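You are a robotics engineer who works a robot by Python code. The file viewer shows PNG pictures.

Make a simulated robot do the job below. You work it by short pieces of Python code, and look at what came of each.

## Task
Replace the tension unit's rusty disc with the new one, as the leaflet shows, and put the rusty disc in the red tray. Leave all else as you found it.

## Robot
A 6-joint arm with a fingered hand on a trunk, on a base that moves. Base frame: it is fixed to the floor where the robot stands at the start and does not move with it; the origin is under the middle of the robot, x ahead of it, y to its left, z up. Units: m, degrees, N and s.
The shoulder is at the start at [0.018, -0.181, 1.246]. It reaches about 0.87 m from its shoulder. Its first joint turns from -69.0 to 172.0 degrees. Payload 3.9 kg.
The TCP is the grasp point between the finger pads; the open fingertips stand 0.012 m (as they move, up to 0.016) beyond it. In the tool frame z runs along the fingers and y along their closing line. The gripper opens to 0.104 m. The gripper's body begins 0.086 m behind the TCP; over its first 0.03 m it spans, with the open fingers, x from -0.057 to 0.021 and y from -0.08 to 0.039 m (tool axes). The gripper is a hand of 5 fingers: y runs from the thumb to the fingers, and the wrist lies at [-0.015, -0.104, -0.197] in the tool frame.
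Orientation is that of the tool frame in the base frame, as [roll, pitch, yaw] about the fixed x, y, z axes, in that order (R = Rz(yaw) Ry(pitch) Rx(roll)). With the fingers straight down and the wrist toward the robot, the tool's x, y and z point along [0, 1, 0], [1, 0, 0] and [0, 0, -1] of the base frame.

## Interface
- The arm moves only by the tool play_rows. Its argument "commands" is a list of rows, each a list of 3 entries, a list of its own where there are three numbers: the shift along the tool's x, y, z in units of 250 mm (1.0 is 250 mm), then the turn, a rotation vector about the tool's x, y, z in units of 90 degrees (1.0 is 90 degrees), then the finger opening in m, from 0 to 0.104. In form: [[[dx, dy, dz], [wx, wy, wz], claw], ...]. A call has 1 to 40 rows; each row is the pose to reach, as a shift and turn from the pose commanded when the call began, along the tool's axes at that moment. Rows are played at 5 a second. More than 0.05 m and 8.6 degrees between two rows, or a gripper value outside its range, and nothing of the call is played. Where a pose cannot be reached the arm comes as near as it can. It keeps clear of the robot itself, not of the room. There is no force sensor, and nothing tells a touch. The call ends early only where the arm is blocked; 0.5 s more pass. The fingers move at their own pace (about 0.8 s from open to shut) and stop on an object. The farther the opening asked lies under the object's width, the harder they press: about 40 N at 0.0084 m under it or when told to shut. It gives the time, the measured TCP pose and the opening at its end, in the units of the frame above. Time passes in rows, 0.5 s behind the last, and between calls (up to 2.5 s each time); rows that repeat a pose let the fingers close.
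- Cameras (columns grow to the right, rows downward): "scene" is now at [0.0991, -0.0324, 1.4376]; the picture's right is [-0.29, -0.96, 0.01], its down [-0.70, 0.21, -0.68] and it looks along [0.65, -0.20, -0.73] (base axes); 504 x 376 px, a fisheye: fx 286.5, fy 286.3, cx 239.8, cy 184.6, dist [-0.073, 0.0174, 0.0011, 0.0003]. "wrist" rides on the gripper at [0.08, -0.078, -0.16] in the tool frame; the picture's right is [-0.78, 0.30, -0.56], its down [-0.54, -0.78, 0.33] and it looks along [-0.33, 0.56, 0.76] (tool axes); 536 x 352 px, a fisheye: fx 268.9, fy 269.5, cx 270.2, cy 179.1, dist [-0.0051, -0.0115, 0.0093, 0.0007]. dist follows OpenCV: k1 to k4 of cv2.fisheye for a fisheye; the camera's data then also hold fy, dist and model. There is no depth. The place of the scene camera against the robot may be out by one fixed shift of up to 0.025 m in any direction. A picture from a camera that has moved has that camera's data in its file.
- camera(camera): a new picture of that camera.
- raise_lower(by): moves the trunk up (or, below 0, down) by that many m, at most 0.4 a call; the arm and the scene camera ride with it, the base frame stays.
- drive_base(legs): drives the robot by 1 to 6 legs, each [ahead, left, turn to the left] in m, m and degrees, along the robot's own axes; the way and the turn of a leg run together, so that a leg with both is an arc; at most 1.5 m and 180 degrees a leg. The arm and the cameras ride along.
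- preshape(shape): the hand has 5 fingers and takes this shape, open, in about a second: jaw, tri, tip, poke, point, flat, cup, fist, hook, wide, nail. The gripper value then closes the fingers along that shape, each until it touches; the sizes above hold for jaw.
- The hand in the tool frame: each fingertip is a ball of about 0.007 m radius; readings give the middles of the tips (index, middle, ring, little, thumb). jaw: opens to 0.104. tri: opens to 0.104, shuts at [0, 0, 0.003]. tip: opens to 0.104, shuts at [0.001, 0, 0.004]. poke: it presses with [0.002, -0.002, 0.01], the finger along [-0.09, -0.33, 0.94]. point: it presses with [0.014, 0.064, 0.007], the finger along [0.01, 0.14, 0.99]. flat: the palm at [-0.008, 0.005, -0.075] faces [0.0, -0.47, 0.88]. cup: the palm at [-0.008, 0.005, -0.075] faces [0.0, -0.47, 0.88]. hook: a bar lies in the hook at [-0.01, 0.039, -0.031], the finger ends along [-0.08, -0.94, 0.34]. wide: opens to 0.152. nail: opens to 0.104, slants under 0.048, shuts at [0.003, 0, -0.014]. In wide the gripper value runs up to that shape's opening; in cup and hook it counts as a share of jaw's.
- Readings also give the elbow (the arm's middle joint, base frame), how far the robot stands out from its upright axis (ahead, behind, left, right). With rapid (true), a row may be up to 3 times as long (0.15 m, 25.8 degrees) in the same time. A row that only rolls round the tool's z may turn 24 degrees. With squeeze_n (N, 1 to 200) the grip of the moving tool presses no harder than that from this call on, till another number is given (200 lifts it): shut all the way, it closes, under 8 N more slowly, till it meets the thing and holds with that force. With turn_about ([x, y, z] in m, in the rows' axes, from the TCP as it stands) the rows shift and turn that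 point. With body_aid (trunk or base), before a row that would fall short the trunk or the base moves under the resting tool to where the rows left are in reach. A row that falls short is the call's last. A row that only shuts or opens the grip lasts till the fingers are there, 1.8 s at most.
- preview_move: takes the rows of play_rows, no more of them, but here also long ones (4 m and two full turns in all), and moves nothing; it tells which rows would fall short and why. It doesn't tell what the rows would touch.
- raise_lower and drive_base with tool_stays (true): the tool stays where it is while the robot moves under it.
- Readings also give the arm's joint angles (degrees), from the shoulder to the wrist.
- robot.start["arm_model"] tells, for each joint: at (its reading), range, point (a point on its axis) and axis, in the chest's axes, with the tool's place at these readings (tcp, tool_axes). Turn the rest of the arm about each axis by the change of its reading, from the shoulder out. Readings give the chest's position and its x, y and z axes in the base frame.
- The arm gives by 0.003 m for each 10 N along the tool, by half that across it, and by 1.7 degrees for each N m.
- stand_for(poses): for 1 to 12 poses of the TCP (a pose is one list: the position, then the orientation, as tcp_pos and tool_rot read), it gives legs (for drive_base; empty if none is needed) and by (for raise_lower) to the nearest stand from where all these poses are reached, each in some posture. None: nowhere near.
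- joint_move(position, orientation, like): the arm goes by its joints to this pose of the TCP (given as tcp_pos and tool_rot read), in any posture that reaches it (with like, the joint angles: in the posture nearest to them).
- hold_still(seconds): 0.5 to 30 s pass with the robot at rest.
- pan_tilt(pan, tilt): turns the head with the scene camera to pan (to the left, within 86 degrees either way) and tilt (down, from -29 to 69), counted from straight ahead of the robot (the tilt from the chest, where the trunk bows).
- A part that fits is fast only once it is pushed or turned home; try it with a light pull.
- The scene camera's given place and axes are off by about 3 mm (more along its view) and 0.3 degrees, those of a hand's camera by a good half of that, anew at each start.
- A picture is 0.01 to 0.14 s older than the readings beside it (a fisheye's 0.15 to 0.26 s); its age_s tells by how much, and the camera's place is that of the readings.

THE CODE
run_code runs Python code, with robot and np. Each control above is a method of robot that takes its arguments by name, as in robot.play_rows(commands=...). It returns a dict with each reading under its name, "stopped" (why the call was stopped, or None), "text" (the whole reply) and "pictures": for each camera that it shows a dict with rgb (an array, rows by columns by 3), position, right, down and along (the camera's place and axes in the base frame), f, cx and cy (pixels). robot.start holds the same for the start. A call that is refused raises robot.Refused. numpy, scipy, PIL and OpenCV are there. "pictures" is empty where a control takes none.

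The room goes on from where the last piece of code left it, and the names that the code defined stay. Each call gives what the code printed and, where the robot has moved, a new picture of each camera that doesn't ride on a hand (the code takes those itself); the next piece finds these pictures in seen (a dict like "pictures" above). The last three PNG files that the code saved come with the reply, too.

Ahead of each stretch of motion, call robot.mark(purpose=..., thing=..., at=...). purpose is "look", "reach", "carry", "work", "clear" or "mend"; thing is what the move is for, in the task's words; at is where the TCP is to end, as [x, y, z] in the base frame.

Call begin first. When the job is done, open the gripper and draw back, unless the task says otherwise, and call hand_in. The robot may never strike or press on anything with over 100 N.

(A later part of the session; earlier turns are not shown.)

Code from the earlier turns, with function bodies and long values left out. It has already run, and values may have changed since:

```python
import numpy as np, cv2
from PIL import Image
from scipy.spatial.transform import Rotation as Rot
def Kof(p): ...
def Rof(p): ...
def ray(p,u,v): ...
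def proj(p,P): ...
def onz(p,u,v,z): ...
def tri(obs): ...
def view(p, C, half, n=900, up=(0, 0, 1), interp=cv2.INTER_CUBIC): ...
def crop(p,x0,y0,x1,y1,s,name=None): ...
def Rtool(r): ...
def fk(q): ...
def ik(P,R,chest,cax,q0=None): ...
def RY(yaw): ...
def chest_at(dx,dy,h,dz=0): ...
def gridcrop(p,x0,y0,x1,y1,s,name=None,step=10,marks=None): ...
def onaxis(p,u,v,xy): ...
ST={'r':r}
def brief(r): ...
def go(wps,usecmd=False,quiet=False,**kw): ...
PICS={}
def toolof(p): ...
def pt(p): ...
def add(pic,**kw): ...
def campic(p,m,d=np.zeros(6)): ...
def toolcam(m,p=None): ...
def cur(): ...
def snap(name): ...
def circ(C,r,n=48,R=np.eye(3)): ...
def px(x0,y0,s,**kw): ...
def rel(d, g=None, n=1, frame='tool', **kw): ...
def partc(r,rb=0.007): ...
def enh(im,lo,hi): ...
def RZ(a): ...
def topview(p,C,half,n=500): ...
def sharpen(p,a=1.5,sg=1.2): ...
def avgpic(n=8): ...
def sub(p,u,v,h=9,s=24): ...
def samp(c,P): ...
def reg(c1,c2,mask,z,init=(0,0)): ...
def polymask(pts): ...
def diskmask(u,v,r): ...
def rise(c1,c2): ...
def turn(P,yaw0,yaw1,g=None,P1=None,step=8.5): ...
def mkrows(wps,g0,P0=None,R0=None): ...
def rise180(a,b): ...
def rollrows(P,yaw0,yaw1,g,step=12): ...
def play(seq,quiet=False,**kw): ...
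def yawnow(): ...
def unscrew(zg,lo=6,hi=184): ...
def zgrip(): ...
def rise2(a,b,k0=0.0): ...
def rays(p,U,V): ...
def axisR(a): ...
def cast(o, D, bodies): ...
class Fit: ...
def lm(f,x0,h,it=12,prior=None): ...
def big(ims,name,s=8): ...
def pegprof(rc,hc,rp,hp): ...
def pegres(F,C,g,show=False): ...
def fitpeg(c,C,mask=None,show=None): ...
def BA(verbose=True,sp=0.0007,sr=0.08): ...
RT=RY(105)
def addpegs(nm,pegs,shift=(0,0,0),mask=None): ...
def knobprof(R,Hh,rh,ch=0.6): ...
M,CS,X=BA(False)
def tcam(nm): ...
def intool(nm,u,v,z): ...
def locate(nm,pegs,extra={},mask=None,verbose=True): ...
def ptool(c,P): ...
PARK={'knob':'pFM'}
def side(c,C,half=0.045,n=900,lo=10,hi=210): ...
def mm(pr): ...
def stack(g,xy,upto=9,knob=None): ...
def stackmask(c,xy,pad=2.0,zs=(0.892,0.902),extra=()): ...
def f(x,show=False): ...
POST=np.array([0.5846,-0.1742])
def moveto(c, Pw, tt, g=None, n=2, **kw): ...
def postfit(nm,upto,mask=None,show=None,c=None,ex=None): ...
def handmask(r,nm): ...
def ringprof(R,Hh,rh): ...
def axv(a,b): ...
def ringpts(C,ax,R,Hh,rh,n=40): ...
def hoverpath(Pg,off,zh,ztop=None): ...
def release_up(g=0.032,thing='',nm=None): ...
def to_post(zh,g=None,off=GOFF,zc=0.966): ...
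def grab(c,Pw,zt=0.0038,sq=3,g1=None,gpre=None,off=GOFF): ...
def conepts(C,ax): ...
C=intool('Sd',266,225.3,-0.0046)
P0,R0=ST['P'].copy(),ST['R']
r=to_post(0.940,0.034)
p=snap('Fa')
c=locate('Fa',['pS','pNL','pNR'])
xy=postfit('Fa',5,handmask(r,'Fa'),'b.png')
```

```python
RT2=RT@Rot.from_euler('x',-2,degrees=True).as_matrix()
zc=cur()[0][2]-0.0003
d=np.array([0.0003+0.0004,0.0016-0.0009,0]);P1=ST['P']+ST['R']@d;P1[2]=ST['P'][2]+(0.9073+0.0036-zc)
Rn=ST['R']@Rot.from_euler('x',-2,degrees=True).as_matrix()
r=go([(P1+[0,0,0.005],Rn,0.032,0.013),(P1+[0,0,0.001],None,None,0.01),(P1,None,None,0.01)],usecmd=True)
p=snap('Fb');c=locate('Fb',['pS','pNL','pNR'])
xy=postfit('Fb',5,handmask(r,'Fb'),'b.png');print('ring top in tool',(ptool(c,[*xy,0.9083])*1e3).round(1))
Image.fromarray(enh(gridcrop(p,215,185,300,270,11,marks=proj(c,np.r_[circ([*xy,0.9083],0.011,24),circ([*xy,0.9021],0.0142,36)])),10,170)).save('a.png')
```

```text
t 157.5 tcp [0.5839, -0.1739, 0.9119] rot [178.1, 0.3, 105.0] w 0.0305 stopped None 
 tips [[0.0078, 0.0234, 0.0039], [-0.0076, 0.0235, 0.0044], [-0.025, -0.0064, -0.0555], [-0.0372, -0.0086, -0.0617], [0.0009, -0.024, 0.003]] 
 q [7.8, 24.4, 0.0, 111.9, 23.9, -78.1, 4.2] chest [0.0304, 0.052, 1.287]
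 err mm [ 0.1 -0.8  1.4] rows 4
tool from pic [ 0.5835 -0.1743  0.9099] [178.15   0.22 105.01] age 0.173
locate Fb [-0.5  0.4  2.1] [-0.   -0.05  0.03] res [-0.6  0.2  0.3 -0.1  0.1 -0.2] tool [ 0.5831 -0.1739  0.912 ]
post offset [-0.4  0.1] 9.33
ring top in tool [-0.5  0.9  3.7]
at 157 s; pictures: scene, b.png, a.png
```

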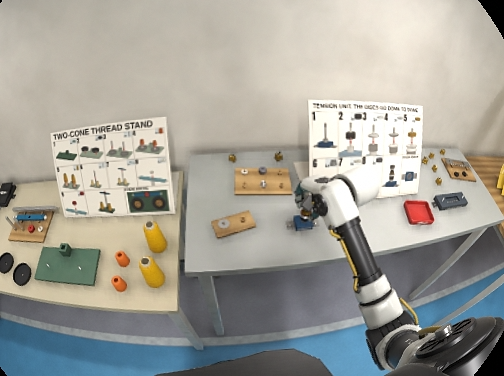

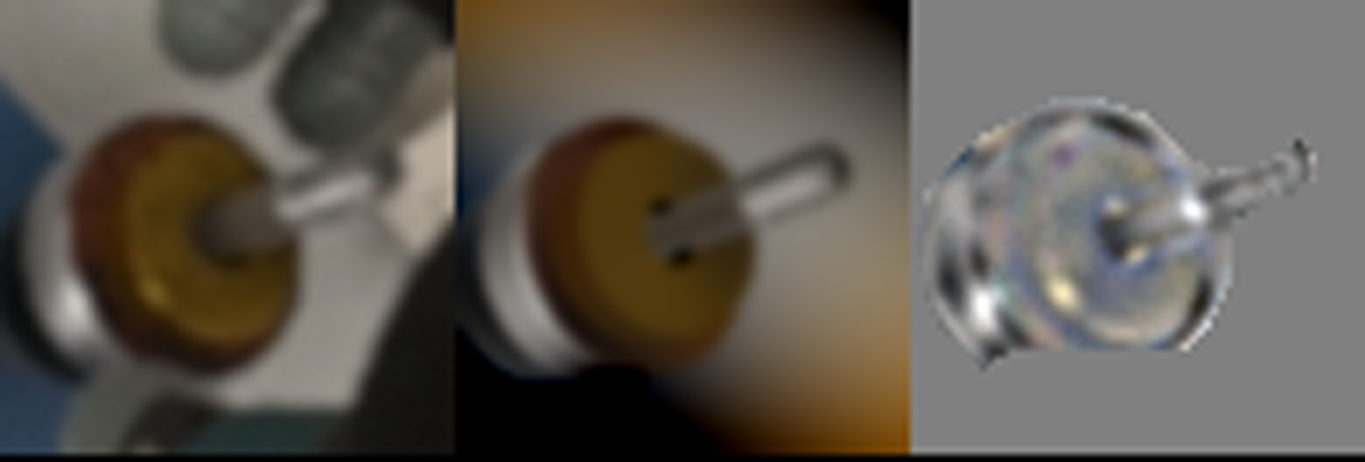

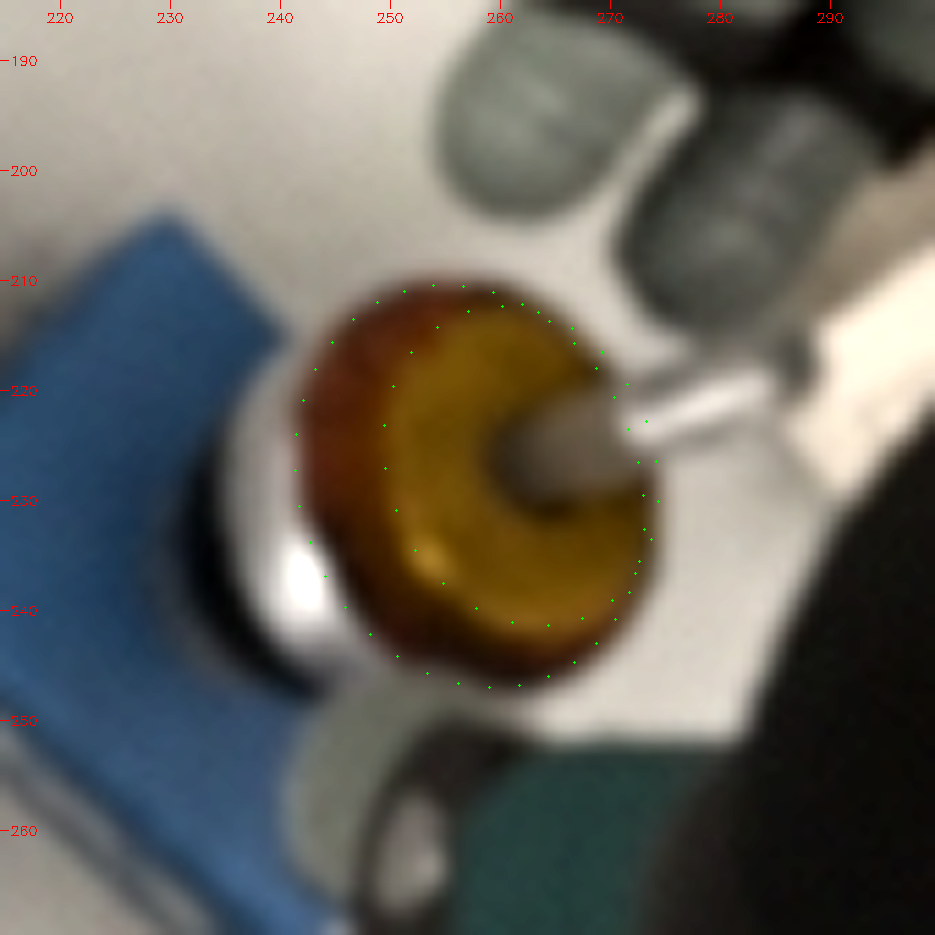

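```python
P1=ST['P']+[0,0,-0.0008]
r=go([(P1,None,0.027,0.01),(P1,None,0.0,0.01)],usecmd=True,squeeze_n=3);partc(r)
p=snap('Fc');Image.fromarray(enh(gridcrop(p,215,185,300,270,11),10,170)).save('a.png')
```

```text
t 158.6 tcp [0.5826, -0.1747, 0.9118] rot [178.1, 0.4, 105.0] w 0.0212 stopped None 
 tips [[0.0099, 0.0168, 0.0039], [-0.0086, 0.0169, 0.0037], [-0.0258, -0.0071, -0.0586], [-0.0351, -0.0075, -0.0638], [0.0001, -0.0166, 0.0031]] 
 q [7.7, 24.4, 0.0, 112.0, 23.9, -78.0, 4.3] chest [0.0292, 0.0533, 1.2854]
 err mm [-1.2 -1.6  2.1] rows 2
 circle through tips: centre [0.6 1.4] part dia 22.0 z [3.9 3.7 3.1]
tool from pic [ 0.582  -0.1732  0.9123] [178.02   0.36 104.95] age 0.192
at 159 s; pictures: scene, a.png
```

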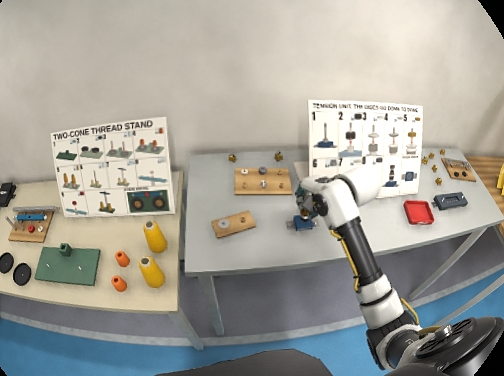

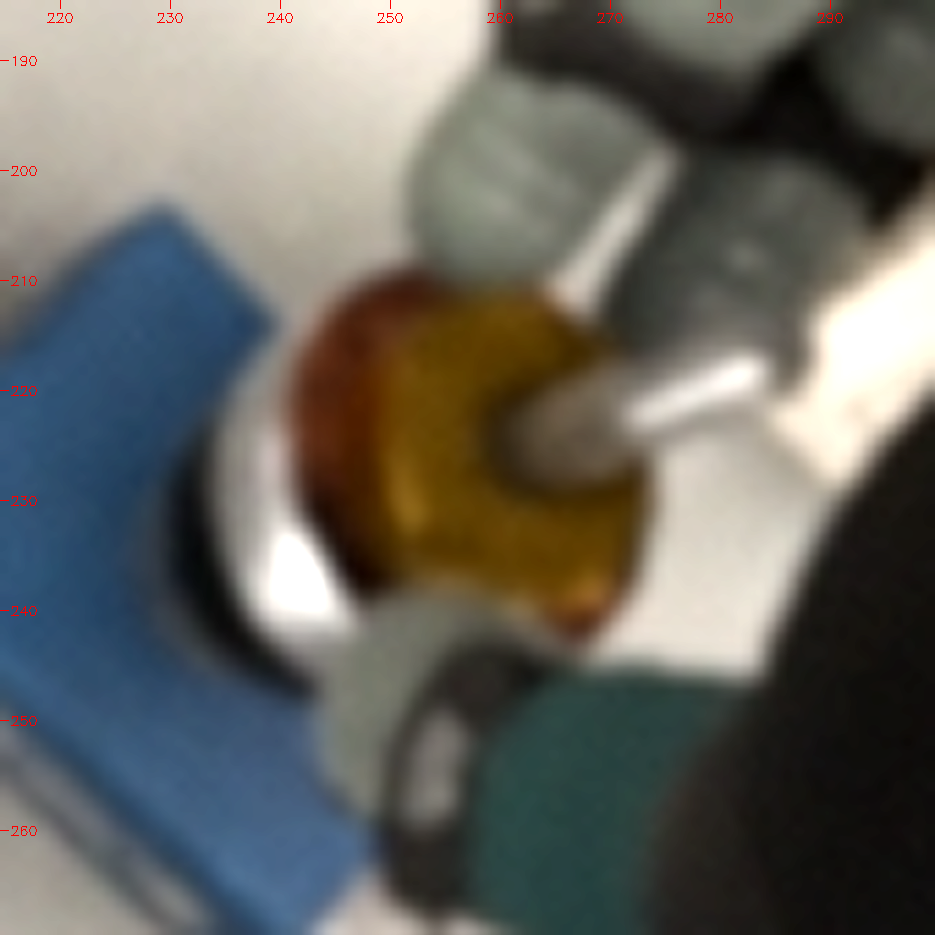

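```python
robot.mark(purpose='carry',thing='brass ring of the tension unit',at=[0.7357,-0.0325,0.875])
P0=ST['P'].copy()
r=go([(P0+[0,0,0.0005],None,0.0,0.01),(P0+[0,0,0.002],None,0.0,0.00075),(P0+[0,0,0.013],None,0.0,0.004),(P0+[0,0,0.015],None,0.0,0.004)],usecmd=True);partc(r)
p=snap('Fd');Image.fromarray(enh(gridcrop(p,215,185,300,270,11),10,170)).save('a.png')
```

```text
t 160.7 tcp [0.5815, -0.1745, 0.9262] rot [178.1, 0.4, 105.0] w 0.0192 stopped None 
 tips [[0.009, 0.0156, 0.0048], [-0.0075, 0.0147, 0.0024], [-0.0254, -0.006, -0.0607], [-0.0357, -0.0072, -0.0657], [-0.0004, -0.0164, 0.0022]] 
 q [8.6, 25.3, 0.0, 113.6, 24.6, -80.2, 5.3] chest [0.0308, 0.0525, 1.2858]
 err mm [-2.3 -1.4  1.5] rows 7
 circle through tips: centre [1.6 0.4] part dia 19.8 z [4.8 2.4 2.2]
tool from pic [ 0.5835 -0.1728  0.9251] [178.12   0.31 105.01] age 0.179
at 161 s; pictures: scene, a.png
```

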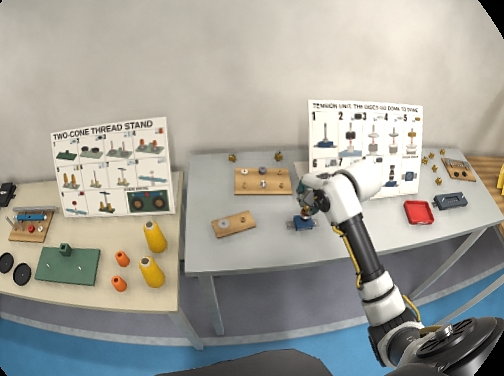

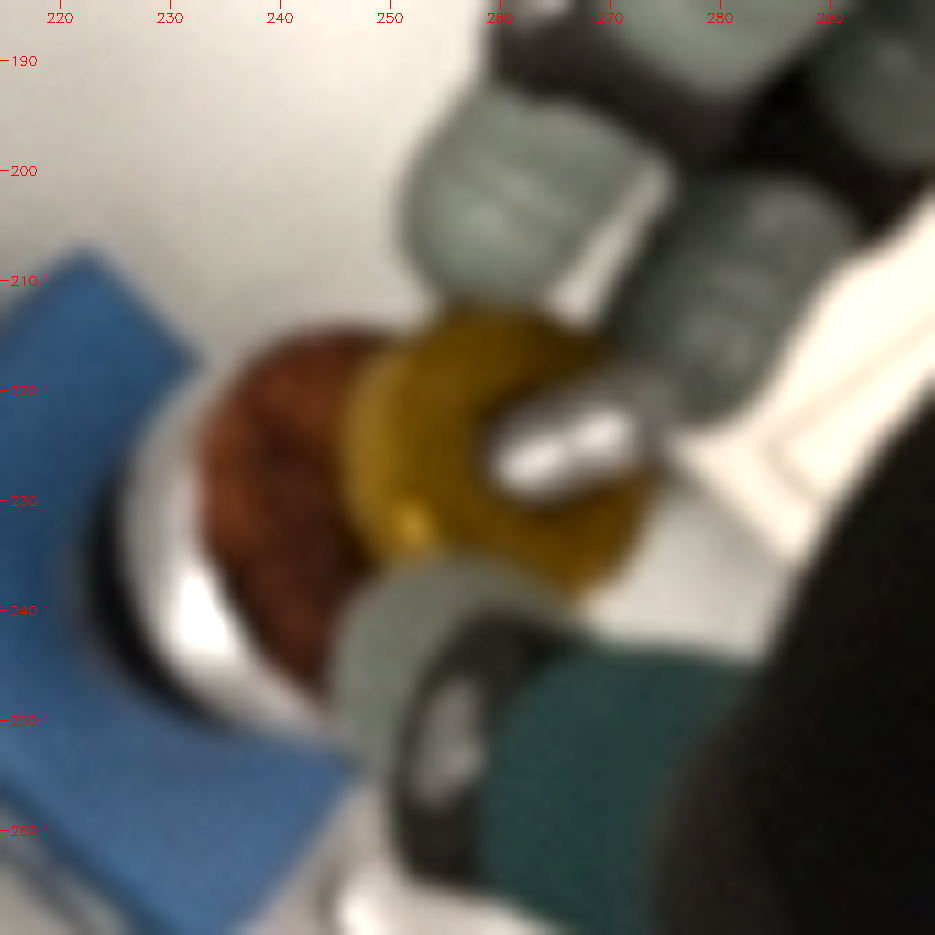

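```python
P0=ST['P'].copy()
r=go([(P0+[0.0005,0.0003,0.030],None,0.0,0.0075),(P0+[0.001,0.0006,0.033],None,0.0,0.004)],usecmd=True);partc(r)
p=snap('Fe');Image.fromarray(enh(gridcrop(p,205,185,300,270,11),10,170)).save('a.png')
```

```text
t 162.3 tcp [0.5846, -0.1739, 0.9596] rot [178.1, 0.4, 105.0] w 0.0001 stopped None 
 tips [[0.0088, 0.0056, 0.0035], [-0.008, 0.004, 0.0044], [-0.0251, -0.0067, -0.0562], [-0.0371, -0.0076, -0.0619], [0.0001, -0.0073, 0.0032]] 
 q [11.4, 27.0, 0.0, 116.5, 26.4, -85.2, 7.3] chest [0.0309, 0.0525, 1.2858]
 err mm [-0.2 -1.4  1.9] rows 6
 circle through tips: centre [0.7 1.7] part dia 4.0 z [3.5 4.4 3.2]
tool from pic [ 0.5848 -0.1727  0.9585] [178.17   0.31 104.94] age 0.166
at 162 s; pictures: scene, a.png
```

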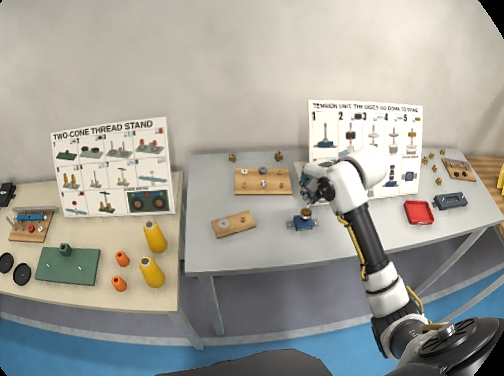

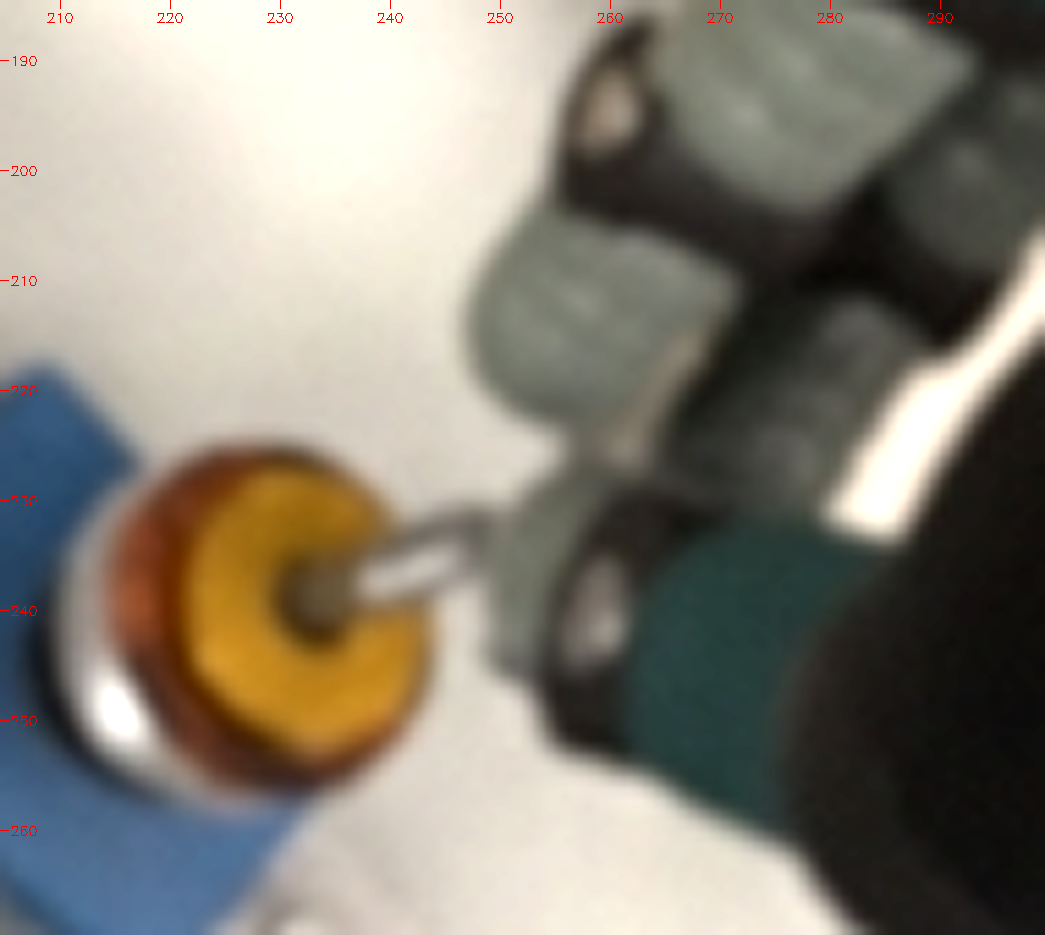

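```python
robot.mark(purpose='mend',thing='brass ring of the tension unit',at=[0.584,-0.174,0.905])
r=robot.preshape(shape='nail');ST['r']=r;ST['g']=0.104;brief(r)
r=go([(ST['P']+[0,0,-0.004],None,0.034,0.01),(ST['P']+[0,0,-0.005],None,0.034,0.01)],usecmd=True)
p=snap('Na');tc=tcam('Na');t=np.array(r['fingertips'])
Image.fromarray(enh(gridcrop(p,200,160,330,290,8,marks=proj(tc,t[[0,4]])),5,170)).save('a.png')
sc=robot.camera(camera='scene')['pictures']['scene'];crop(sc,280,160,340,235,12,'b.png')
```

```text
t 163.2 tcp [0.5846, -0.1739, 0.9594] rot [178.1, 0.4, 105.0] w 0.0942 stopped None 
 tips [[0.0005, 0.0539, 0.0041], [-0.0089, -0.0058, -0.0441], [-0.0251, -0.0067, -0.0562], [-0.0364, -0.009, -0.0616], [0.0003, -0.0562, 0.0029]] 
 q [11.4, 27.0, 0.0, 116.5, 26.4, -85.2, 7.2] chest [0.0308, 0.0525, 1.2858]
t 164.4 tcp [0.5847, -0.1717, 0.9546] rot [178.1, 0.4, 105.1] w 0.0513 stopped None 
 tips [[0.0009, 0.0297, -0.0129], [-0.0076, -0.0037, -0.0472], [-0.0251, -0.0067, -0.0562], [-0.0364, -0.009, -0.0616], [0.0006, -0.0315, -0.0127]] 
 q [11.0, 26.6, 0.0, 116.1, 26.1, -84.5, 6.9] chest [0.0308, 0.0525, 1.2858]
 err mm [-0.1  0.8  1.9] rows 2
tool from pic [ 0.5838 -0.173   0.953 ] [178.07   0.39 104.94] age 0.164
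at 165 s; pictures: scene, a.png, b.png
```

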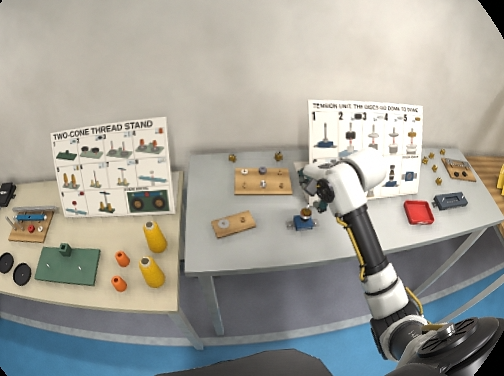

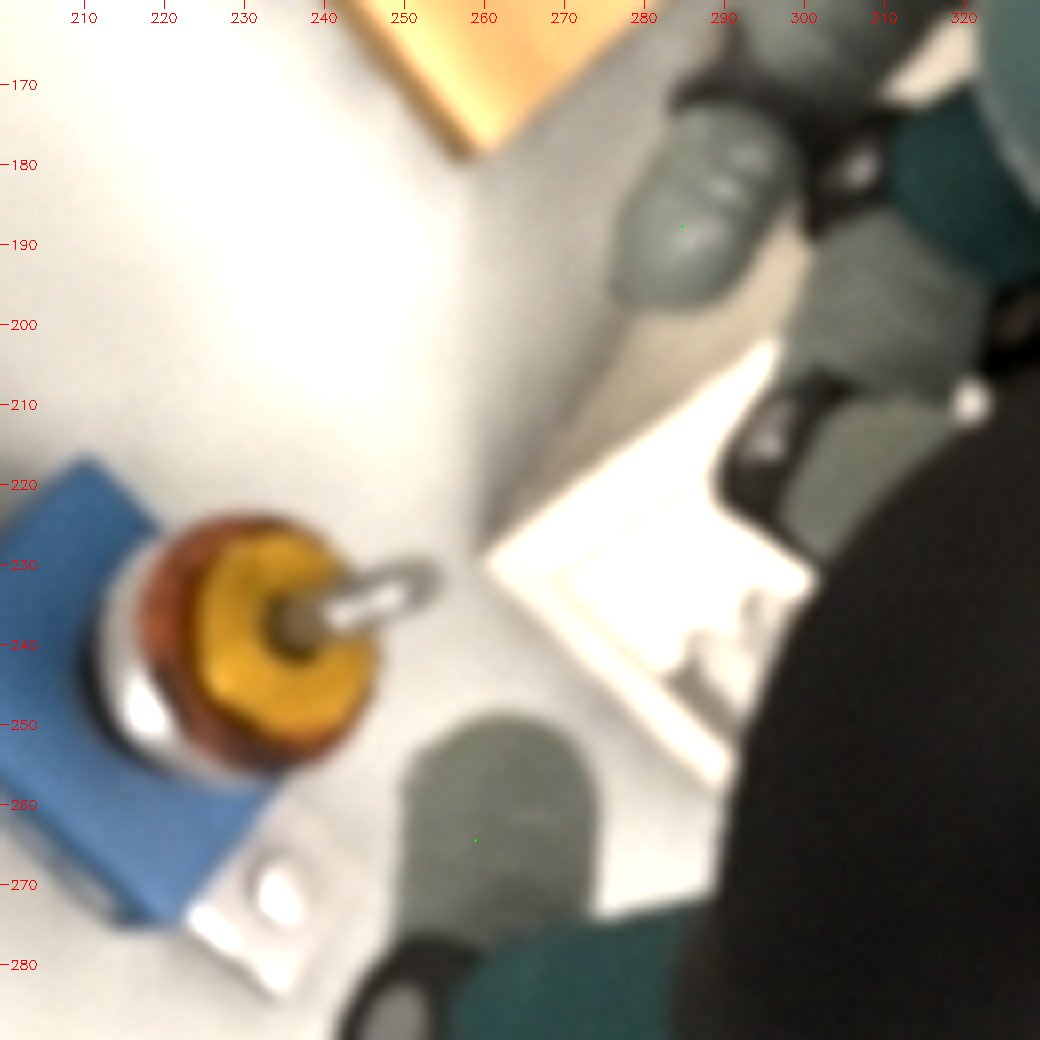

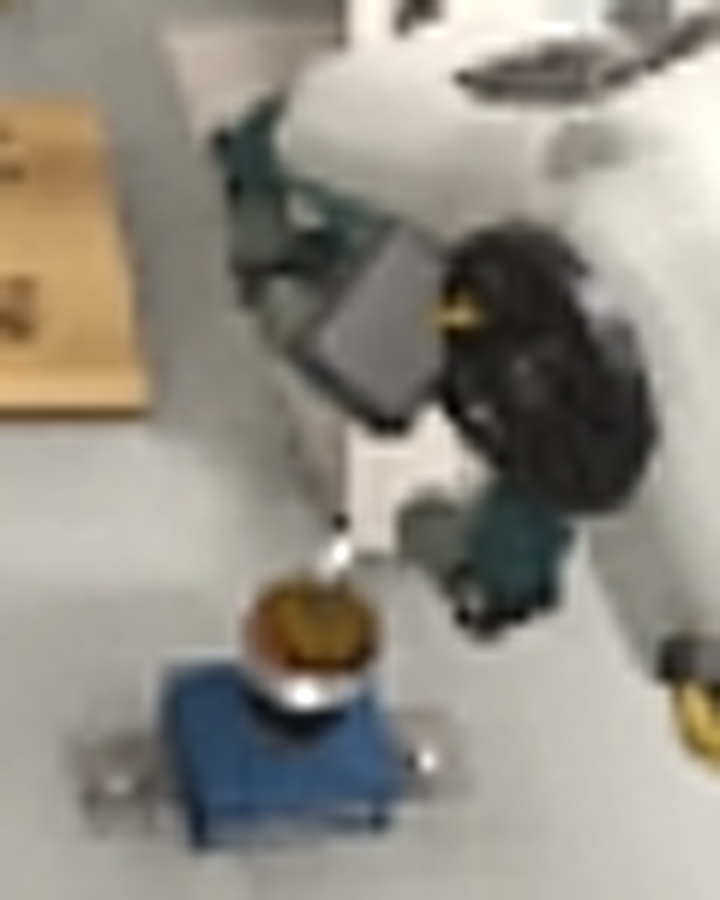

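```python
p=avgpic(5);pt(p);tc=toolcam(M,p)
a=enh(gridcrop(p,268,170,308,210,16,step=5),30,170);b=enh(gridcrop(p,240,242,280,282,16,step=5),30,170);Image.fromarray(np.hstack([a,b])).save('a.png')
def onx(tc,u,v,x): d=ray(tc,u,v);return tc['position']+d*(x-tc['position'][0])/d[0]
for nm,uv in(('index nail',(276.3,197)),('index tip',(282,198.6)),('index centre',(285,189.5)),('thumb nail',(250,256.5)),('thumb tip',(262.5,248.7)),('thumb centre',(262.3,260.5))):
    print(nm,[(onx(tc,*uv,x)*1e3).round(1) for x in(0.0007,0.003,0.005)])
```

```text
[0. 0. 0.]
tool from pic [ 0.5837 -0.173   0.9529] [178.07   0.38 104.94] age 0.165
index nail [array([ 0.7, 24.3, -4.3]), array([ 3. , 21.3, -8.9]), array([  5. ,  18.8, -12.8])]
index tip [array([  0.7,  19.7, -13.8]), array([  3. ,  16.9, -18. ]), array([  5. ,  14.4, -21.7])]
index centre [array([  0.7,  27.9, -13.7]), array([  3. ,  24.8, -18. ]), array([  5. ,  22.1, -21.7])]
thumb nail [array([  0.7, -24.1,   3.4]), array([  3. , -25.7,  -1.3]), array([  5. , -27.1,  -5.5])]
thumb tip [array([  0.7, -19.8, -10.4]), array([  3. , -21.5, -14.8]), array([  5. , -22.9, -18.6])]
thumb centre [array([  0.7, -28.9, -15.4]), array([  3. , -30.3, -19.6]), array([  5. , -31.6, -23.3])]
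at 165 s; pictures: a.png
```

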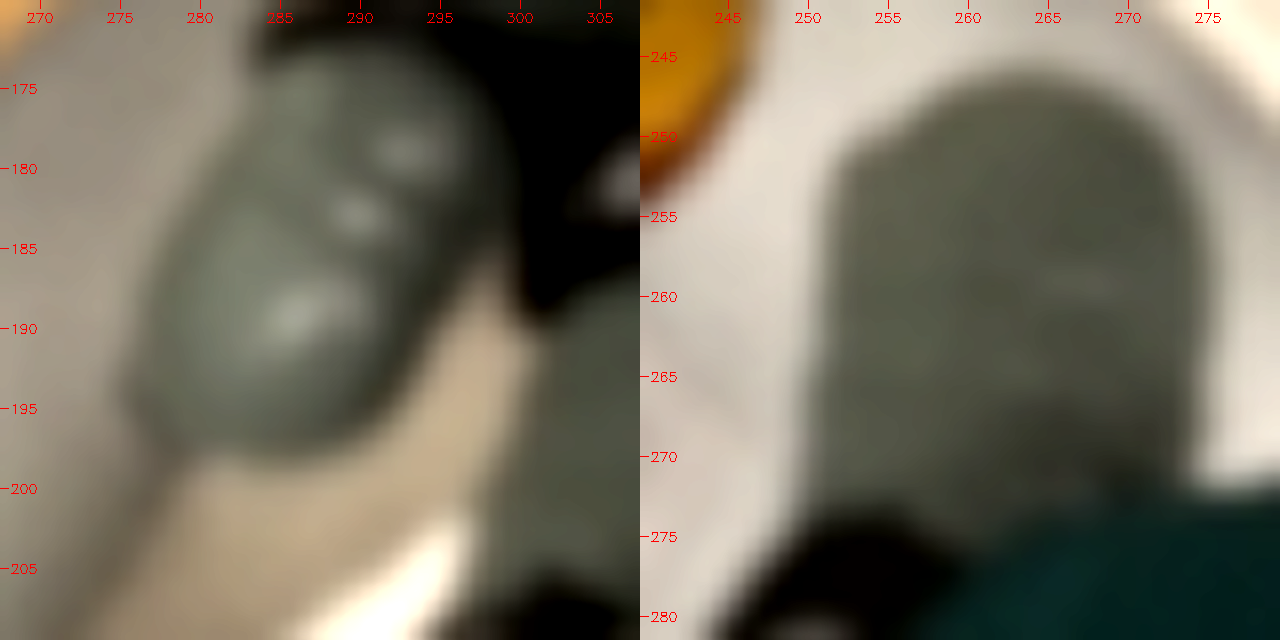

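```python
robot.mark(purpose='mend',thing='brass ring of the tension unit',at=[0.584,-0.174,0.910])
r=robot.preshape(shape='tri');ST['r']=r;ST['g']=0.104
Pn,Rn=cur();H=np.r_[np.array([0.5835,-0.1742]),0.9125];dP=H-Pn;P1=ST['P']+dP
r=go([(ST['P']+dP*0.3,None,0.05,0.02),(P1+[0,0,0.008],None,0.032,0.012),(P1+[0,0,0.001],None,None,0.01),(P1,None,None,0.01)],usecmd=True,squeeze_n=20)
p=snap('Ff');c=locate('Ff',['pS','pNL','pNR'])
xy=postfit('Ff',5,handmask(r,'Ff'));print('ring top in tool',(ptool(c,[*xy,0.9083])*1e3).round(1))
Image.fromarray(enh(gridcrop(p,215,185,300,270,11,marks=proj(c,np.r_[circ([*xy,0.9083],0.011,24),circ([*xy,0.9021],0.0142,36)])),10,170)).save('a.png')
```

```text
t 167.4 tcp [0.5824, -0.176, 0.9129] rot [178.1, 0.4, 105.0] w 0.0308 stopped None 
 tips [[0.0089, 0.0213, 0.0041], [-0.009, 0.0213, 0.0028], [-0.0247, -0.007, -0.0562], [-0.0364, -0.009, -0.0616], [0.0013, -0.0213, 0.0025]] 
 q [7.6, 24.9, 0.0, 112.2, 24.3, -78.0, 4.6] chest [0.0307, 0.0525, 1.2858]
 err mm [-1.2 -1.   2.1] rows 5
tool from pic [ 0.5826 -0.1758  0.9119] [178.05   0.38 104.97] age 0.186
locate Ff [-0.3 -0.2  1. ] [-0.01 -0.04  0.02] res [-0.4  0.2  0.5  0.   0.1 -0.4] tool [ 0.5823 -0.176   0.9129]
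post offset [-1.   0.5] 10.91
ring top in tool [1.9 1.7 4.7]
at 167 s; pictures: scene, a.png
```

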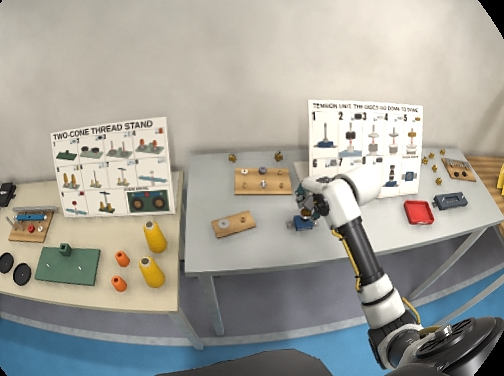

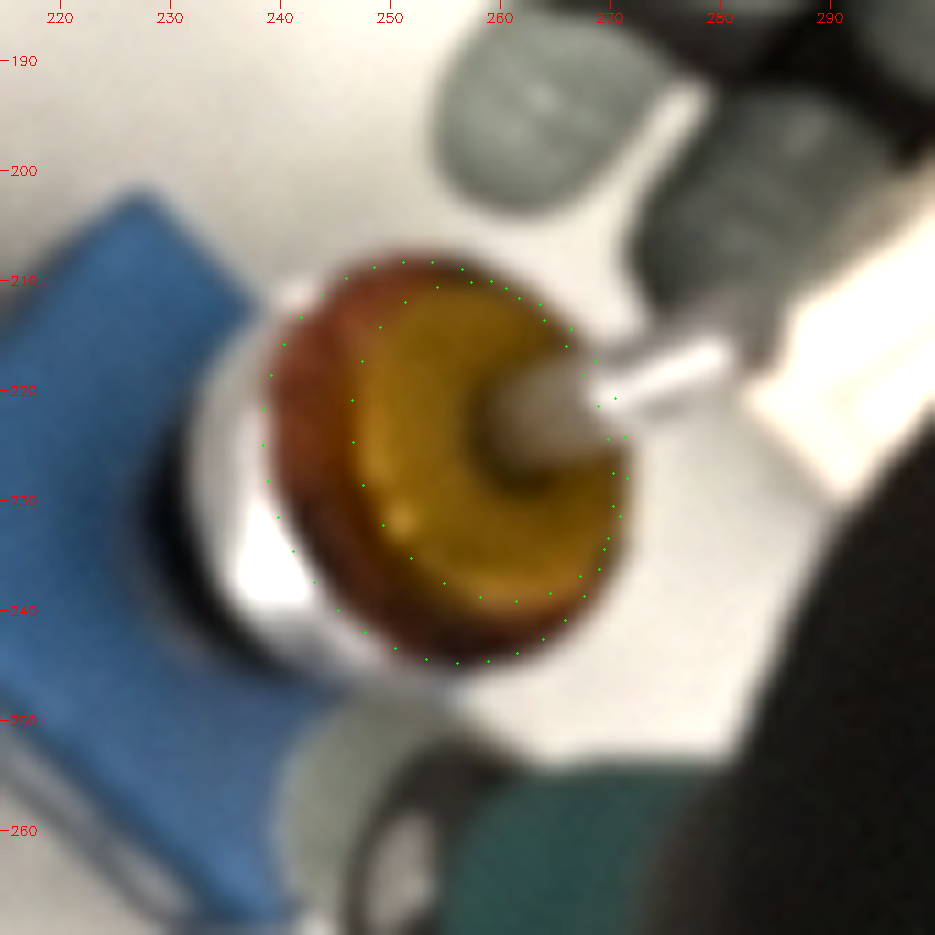

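```python
P1=ST['P']+ST['R']@np.array([0.0019,0.0007,0.0005])
r=go([(P1,None,0.026,0.01),(P1,None,0.0,0.01),(P1+[0,0,-0.0065],None,0.0,0.0025)],usecmd=True,squeeze_n=3);partc(r)
snap('Fg')
r=go([(ST['P'],None,0.0,0.01),(ST['P'],None,0.0,0.01)],usecmd=True,squeeze_n=14);partc(r)
p=snap('Fh');c=locate('Fh',['pS','pNL','pNR'])
Image.fromarray(np.hstack([enh(gridcrop(PICS[k],225,190,300,265,10),10,170) for k in('Fg','Fh')])).save('a.png')
```

```text
t 169.0 tcp [0.5833, -0.1743, 0.9113] rot [177.8, 0.4, 105.1] w 0.0207 stopped None 
 tips [[0.0086, 0.0149, 0.0027], [-0.0093, 0.0161, 0.0033], [-0.0251, -0.0055, -0.059], [-0.0366, -0.0071, -0.0656], [0.001, -0.0197, 0.0027]] 
 q [7.7, 24.1, 0.0, 111.6, 23.5, -77.5, 4.0] chest [0.0292, 0.0532, 1.2862]
 err mm [-0.5 -1.3  7.5] rows 5
 circle through tips: centre [-1.5 -1. ] part dia 23.7 z [2.7 3.3 2.7]
tool from pic [ 0.5827 -0.1737  0.9099] [177.73   0.44 104.93] age 0.19
t 169.6 tcp [0.5833, -0.1742, 0.9117] rot [177.7, 0.4, 105.1] w 0.0185 stopped None 
 tips [[0.0078, 0.0141, 0.0048], [-0.0085, 0.0154, 0.0026], [-0.0251, -0.0055, -0.059], [-0.0368, -0.0068, -0.0655], [0.0, -0.0182, 0.0037]] 
 q [7.7, 24.1, 0.0, 111.7, 23.5, -77.4, 4.0] chest [0.029, 0.0532, 1.2861]
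 err mm [-0.5 -1.2  7.9] rows 2
 circle through tips: centre [-1.6 -0.7] part dia 21.1 z [4.8 2.6 3.7]
tool from pic [ 0.5827 -0.1737  0.9103] [177.7    0.43 104.95] age 0.181
locate Fh [-0.1 -0.   1.5] [-0.01 -0.06  0.05] res [-0.4  0.5  0.3 -0.1  0.1 -0.5] tool [ 0.5826 -0.1738  0.9118]
at 170 s; pictures: scene, a.png
```

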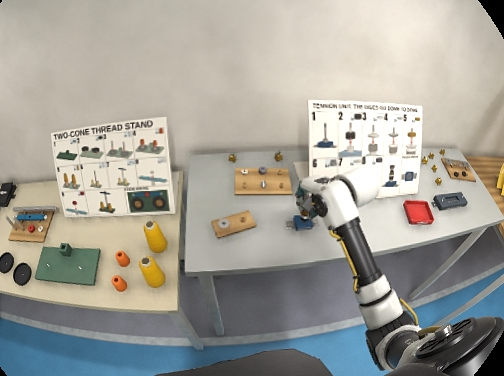

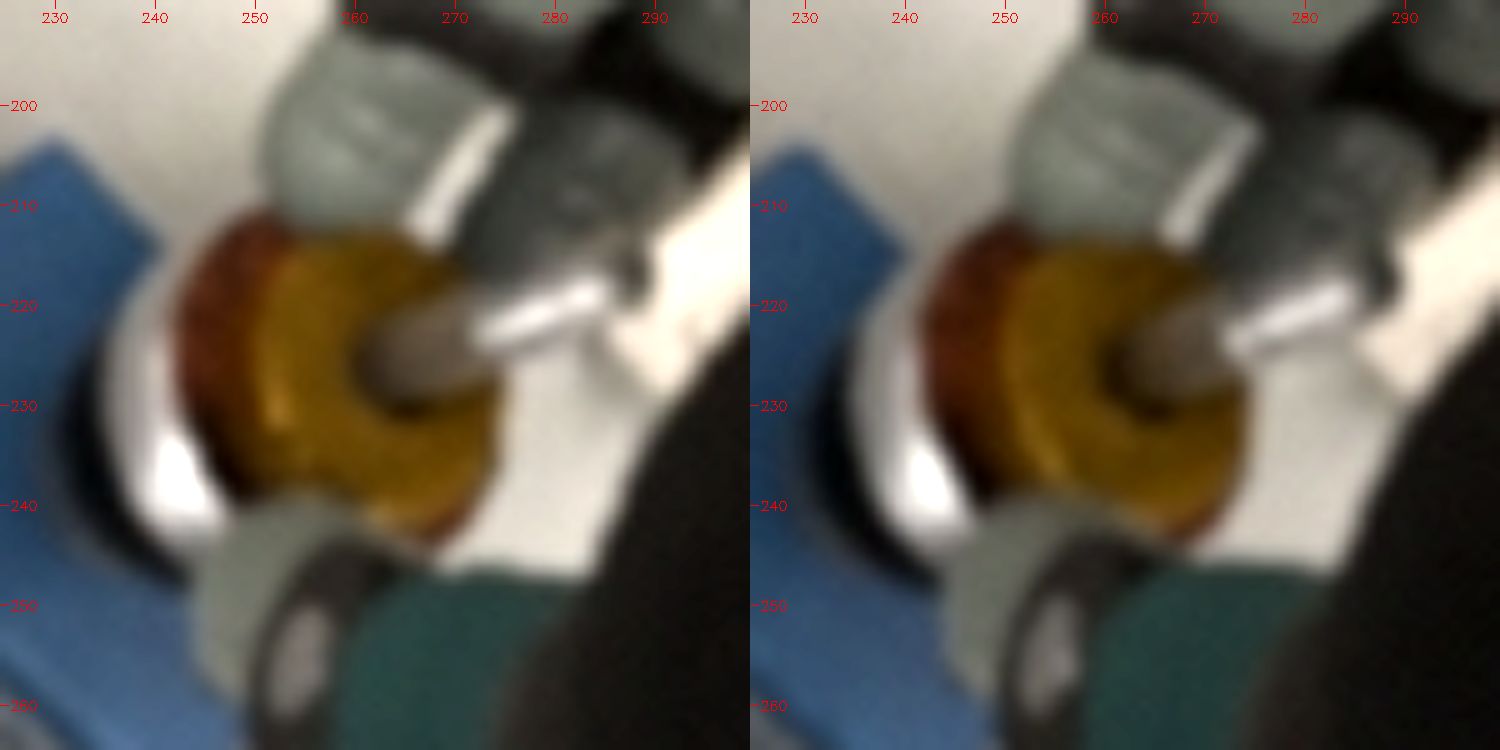

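```python
robot.mark(purpose='carry',thing='brass ring of the tension unit',at=[0.7357,-0.0325,0.875])
P0=ST['P'].copy()
r=go([(P0+[0,0,0.008],None,0.0,0.004),(P0+[0,0,0.018],None,0.0,0.005),(P0+[0,0,0.020],None,0.0,0.004)],usecmd=True,squeeze_n=9);partc(r)
p=snap('Fi');Image.fromarray(np.hstack([enh(gridcrop(PICS[k],225,190,300,265,10),10,170) for k in('Fd','Fi')])).save('a.png')
```

```text
t 171.2 tcp [0.5814, -0.174, 0.9262] rot [178.1, 0.3, 105.0] w 0.0117 stopped None 
 tips [[0.0084, 0.0057, 0.0018], [-0.0081, 0.0082, 0.0008], [-0.0258, -0.0055, -0.0655], [-0.037, -0.0069, -0.0701], [0.0012, -0.0068, 0.0007]] 
 q [8.6, 25.0, 0.0, 113.6, 24.4, -80.3, 5.2] chest [0.0296, 0.0519, 1.2862]
 err mm [-2.4 -1.   2.4] rows 5
 circle through tips: centre [-0.5  2.5] part dia 4.9 z [1.8 0.8 0.7]
tool from pic [ 0.5823 -0.1725  0.9248] [178.12   0.42 104.95] age 0.184
at 171 s; pictures: scene, a.png
```

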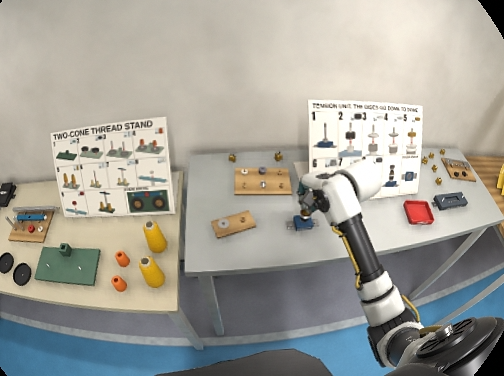

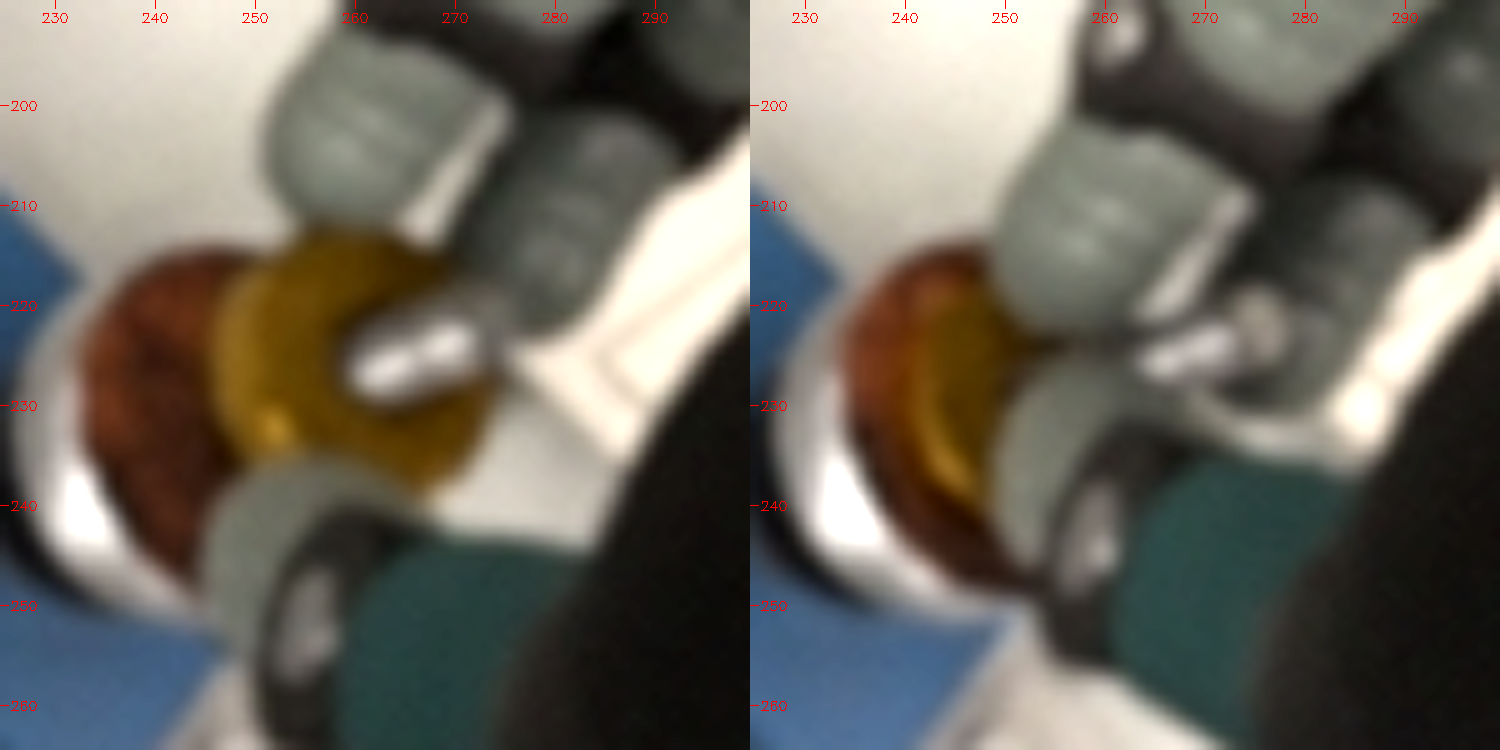

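```python
robot.mark(purpose='mend',thing='brass ring of the tension unit',at=[0.584,-0.174,0.899])
Rn=ST['R']@Rot.from_euler('x',2,degrees=True).as_matrix();P0=ST['P'].copy()
r=go([(P0,None,0.03,0.01),(P0+[0.001,-0.001,0.024],Rn,0.04,0.013)],usecmd=True,squeeze_n=20,quiet=True)
r=robot.preshape(shape='nail');ST['r']=r;ST['g']=0.104
Pn,_=cur();H=np.array([0.5838,-0.1746,0.9110]);dP=H-Pn;P1=ST['P']+dP
r=go([(ST['P']+dP*0.15,None,0.05,0.02),(ST['P']+dP*0.3,None,0.034,0.02),(P1+[0,0,0.004],None,0.030,0.009),(P1+[0,0,0.001],None,None,0.01),(P1,None,None,0.01)],usecmd=True)
p=snap('Nb');c=locate('Nb',['pS','pNL','pNR'])
xy=postfit('Nb',5,handmask(r,'Nb'));print('ring top in tool',(ptool(c,[*xy,0.9083])*1e3).round(1))
Image.fromarray(enh(gridcrop(p,220,175,315,275,10,marks=proj(c,np.r_[circ([*xy,0.9083],0.011,24),circ([*xy,0.9021],0.0142,36)])),10,170)).save('a.png')
```

```text
err mm [-1.2  0.7  1.9] rows 3
t 176.2 tcp [0.5833, -0.1764, 0.9115] rot [-180.0, 0.1, 105.0] w 0.0282 stopped None 
 tips [[0.0015, 0.0206, -0.0142], [-0.0083, -0.0044, -0.0473], [-0.0253, -0.0081, -0.0556], [-0.0357, -0.0087, -0.0618], [0.0015, -0.0216, -0.0167]] 
 q [9.2, 24.2, 0.0, 110.8, 24.3, -80.3, 3.8] chest [0.0306, 0.0515, 1.2864]
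 err mm [-1.6 -1.4  2.3] rows 7
tool from pic [ 0.5829 -0.1752  0.911 ] [-1.7998e+02  1.5000e-01  1.0500e+02] age 0.194
locate Nb [ 0.5 -1.2  1.2] [-0.01 -0.05  0.02] res [-0.2  0.3  0.4 -0.   0.1 -0.5] tool [ 0.5834 -0.1764  0.9122]
post offset [-0.1  0.1] 10.89
ring top in tool [1.9 1.7 3.9]
at 176 s; pictures: scene, a.png
```

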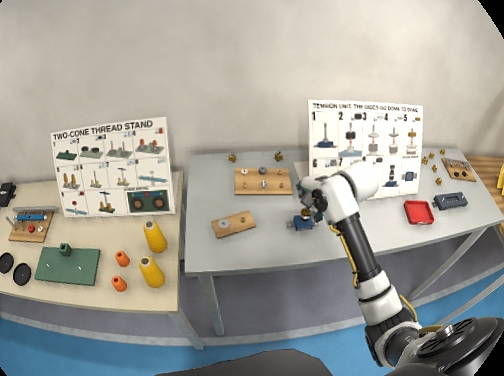

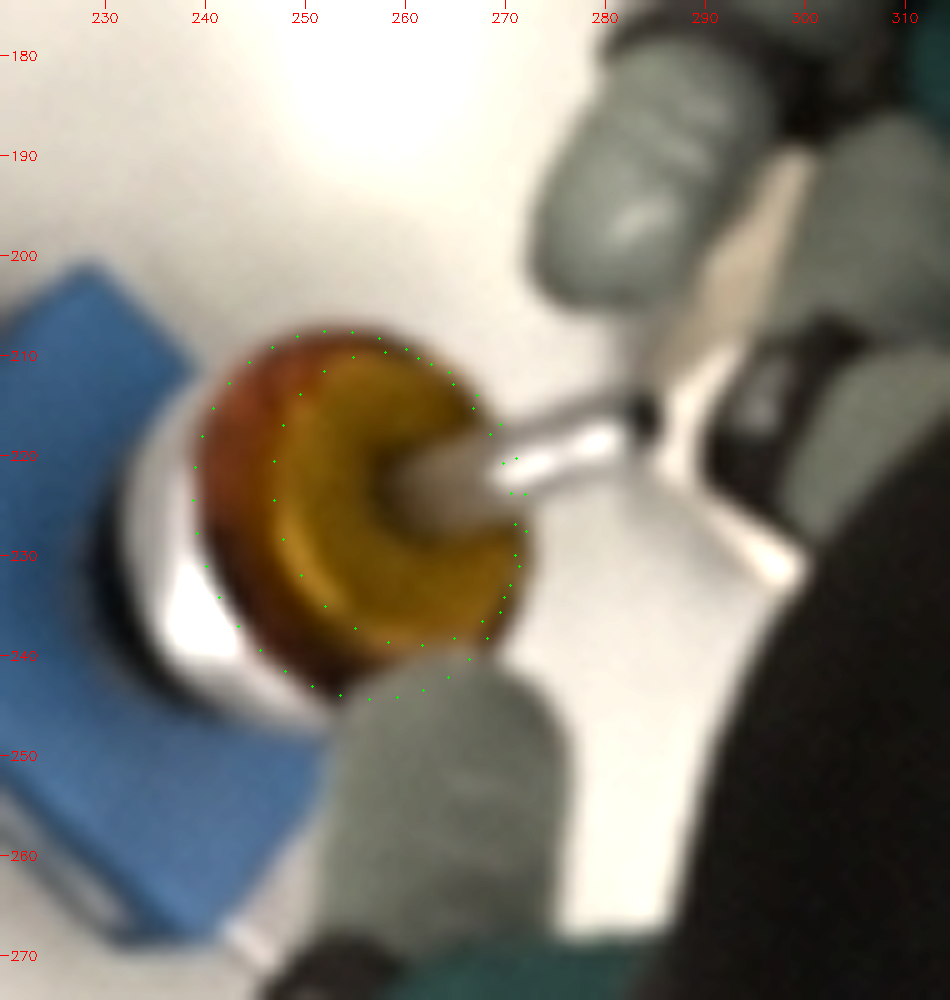

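```python
P1=ST['P']+ST['R']@np.array([0.0009,0.0012,0.0157])
r=go([(P1+[0,0,0.003],None,0.030,0.007),(P1,None,0.030,0.01),(P1,None,0.0,0.01)],usecmd=True,squeeze_n=5)
p=snap('Nc');c=locate('Nc',['pS','pNL','pNR']);print('ring top in tool',(ptool(c,[*POST,0.9083])*1e3).round(1))
Image.fromarray(enh(gridcrop(p,230,175,315,275,10),10,170)).save('a.png')
```

```text
t 178.3 tcp [0.585, -0.176, 0.8964] rot [-180.0, 0.1, 105.0] w 0.0233 stopped None 
 tips [[0.003, 0.0178, -0.0139], [-0.0093, -0.0038, -0.0521], [-0.0253, -0.0062, -0.0605], [-0.0367, -0.0082, -0.0649], [0.0032, -0.0192, -0.0151]] 
 q [8.8, 23.0, 0.0, 108.6, 23.3, -78.0, 2.5] chest [0.0303, 0.0512, 1.2864]
 err mm [-0.8 -2.2  2.9] rows 4
tool from pic [ 0.5857 -0.1752  0.8951] [179.94   0.31 104.94] age 0.182
locate Nc [-0.8 -0.7  0.7] [-0.02 -0.03  0.03] res [-0.2  0.3  0.5  0.  -0.  -0.4] tool [ 0.5849 -0.176   0.8958]
ring top in tool [  1.7   0.2 -12.5]
at 178 s; pictures: scene, a.png
```

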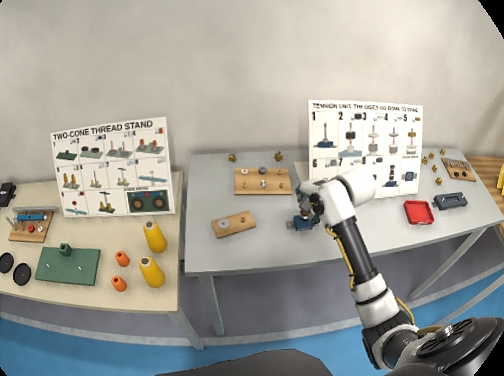

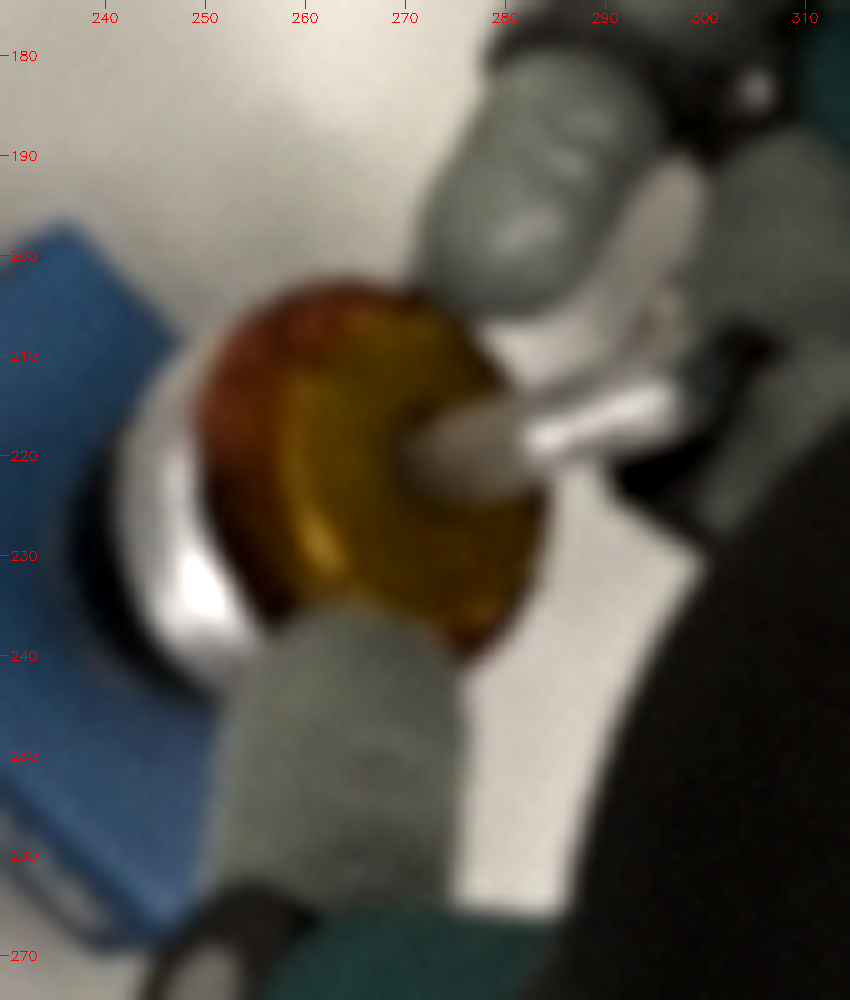

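```python
robot.mark(purpose='carry',thing='brass ring of the tension unit',at=[0.7357,-0.0325,0.862])
P0=ST['P'].copy()
r=go([(P0+[0,0,0.001],None,0.0,0.01),(P0+[0,0,0.009],None,0.0,0.003),(P0+[0,0,0.010],None,0.0,0.004)],usecmd=True)
p=snap('Nd');Image.fromarray(np.hstack([enh(gridcrop(PICS[k],230,185,305,265,10),10,170) for k in('Nc','Nd')])).save('a.png')
```

```text
t 179.6 tcp [0.5843, -0.1754, 0.9045] rot [-180.0, 0.1, 105.0] w 0.0164 stopped None 
 tips [[0.0024, 0.0156, -0.013], [-0.0088, -0.0027, -0.0571], [-0.025, -0.005, -0.0635], [-0.0362, -0.0065, -0.0689], [0.0021, -0.0171, -0.0152]] 
 q [9.1, 23.3, 0.0, 110.0, 23.5, -79.7, 3.2] chest [0.0306, 0.0514, 1.2864]
 err mm [-1.5 -1.6  1. ] rows 5
tool from pic [ 0.5838 -0.1736  0.9038] [-179.98    0.2   105.01] age 0.168
at 180 s; pictures: scene, a.png
```

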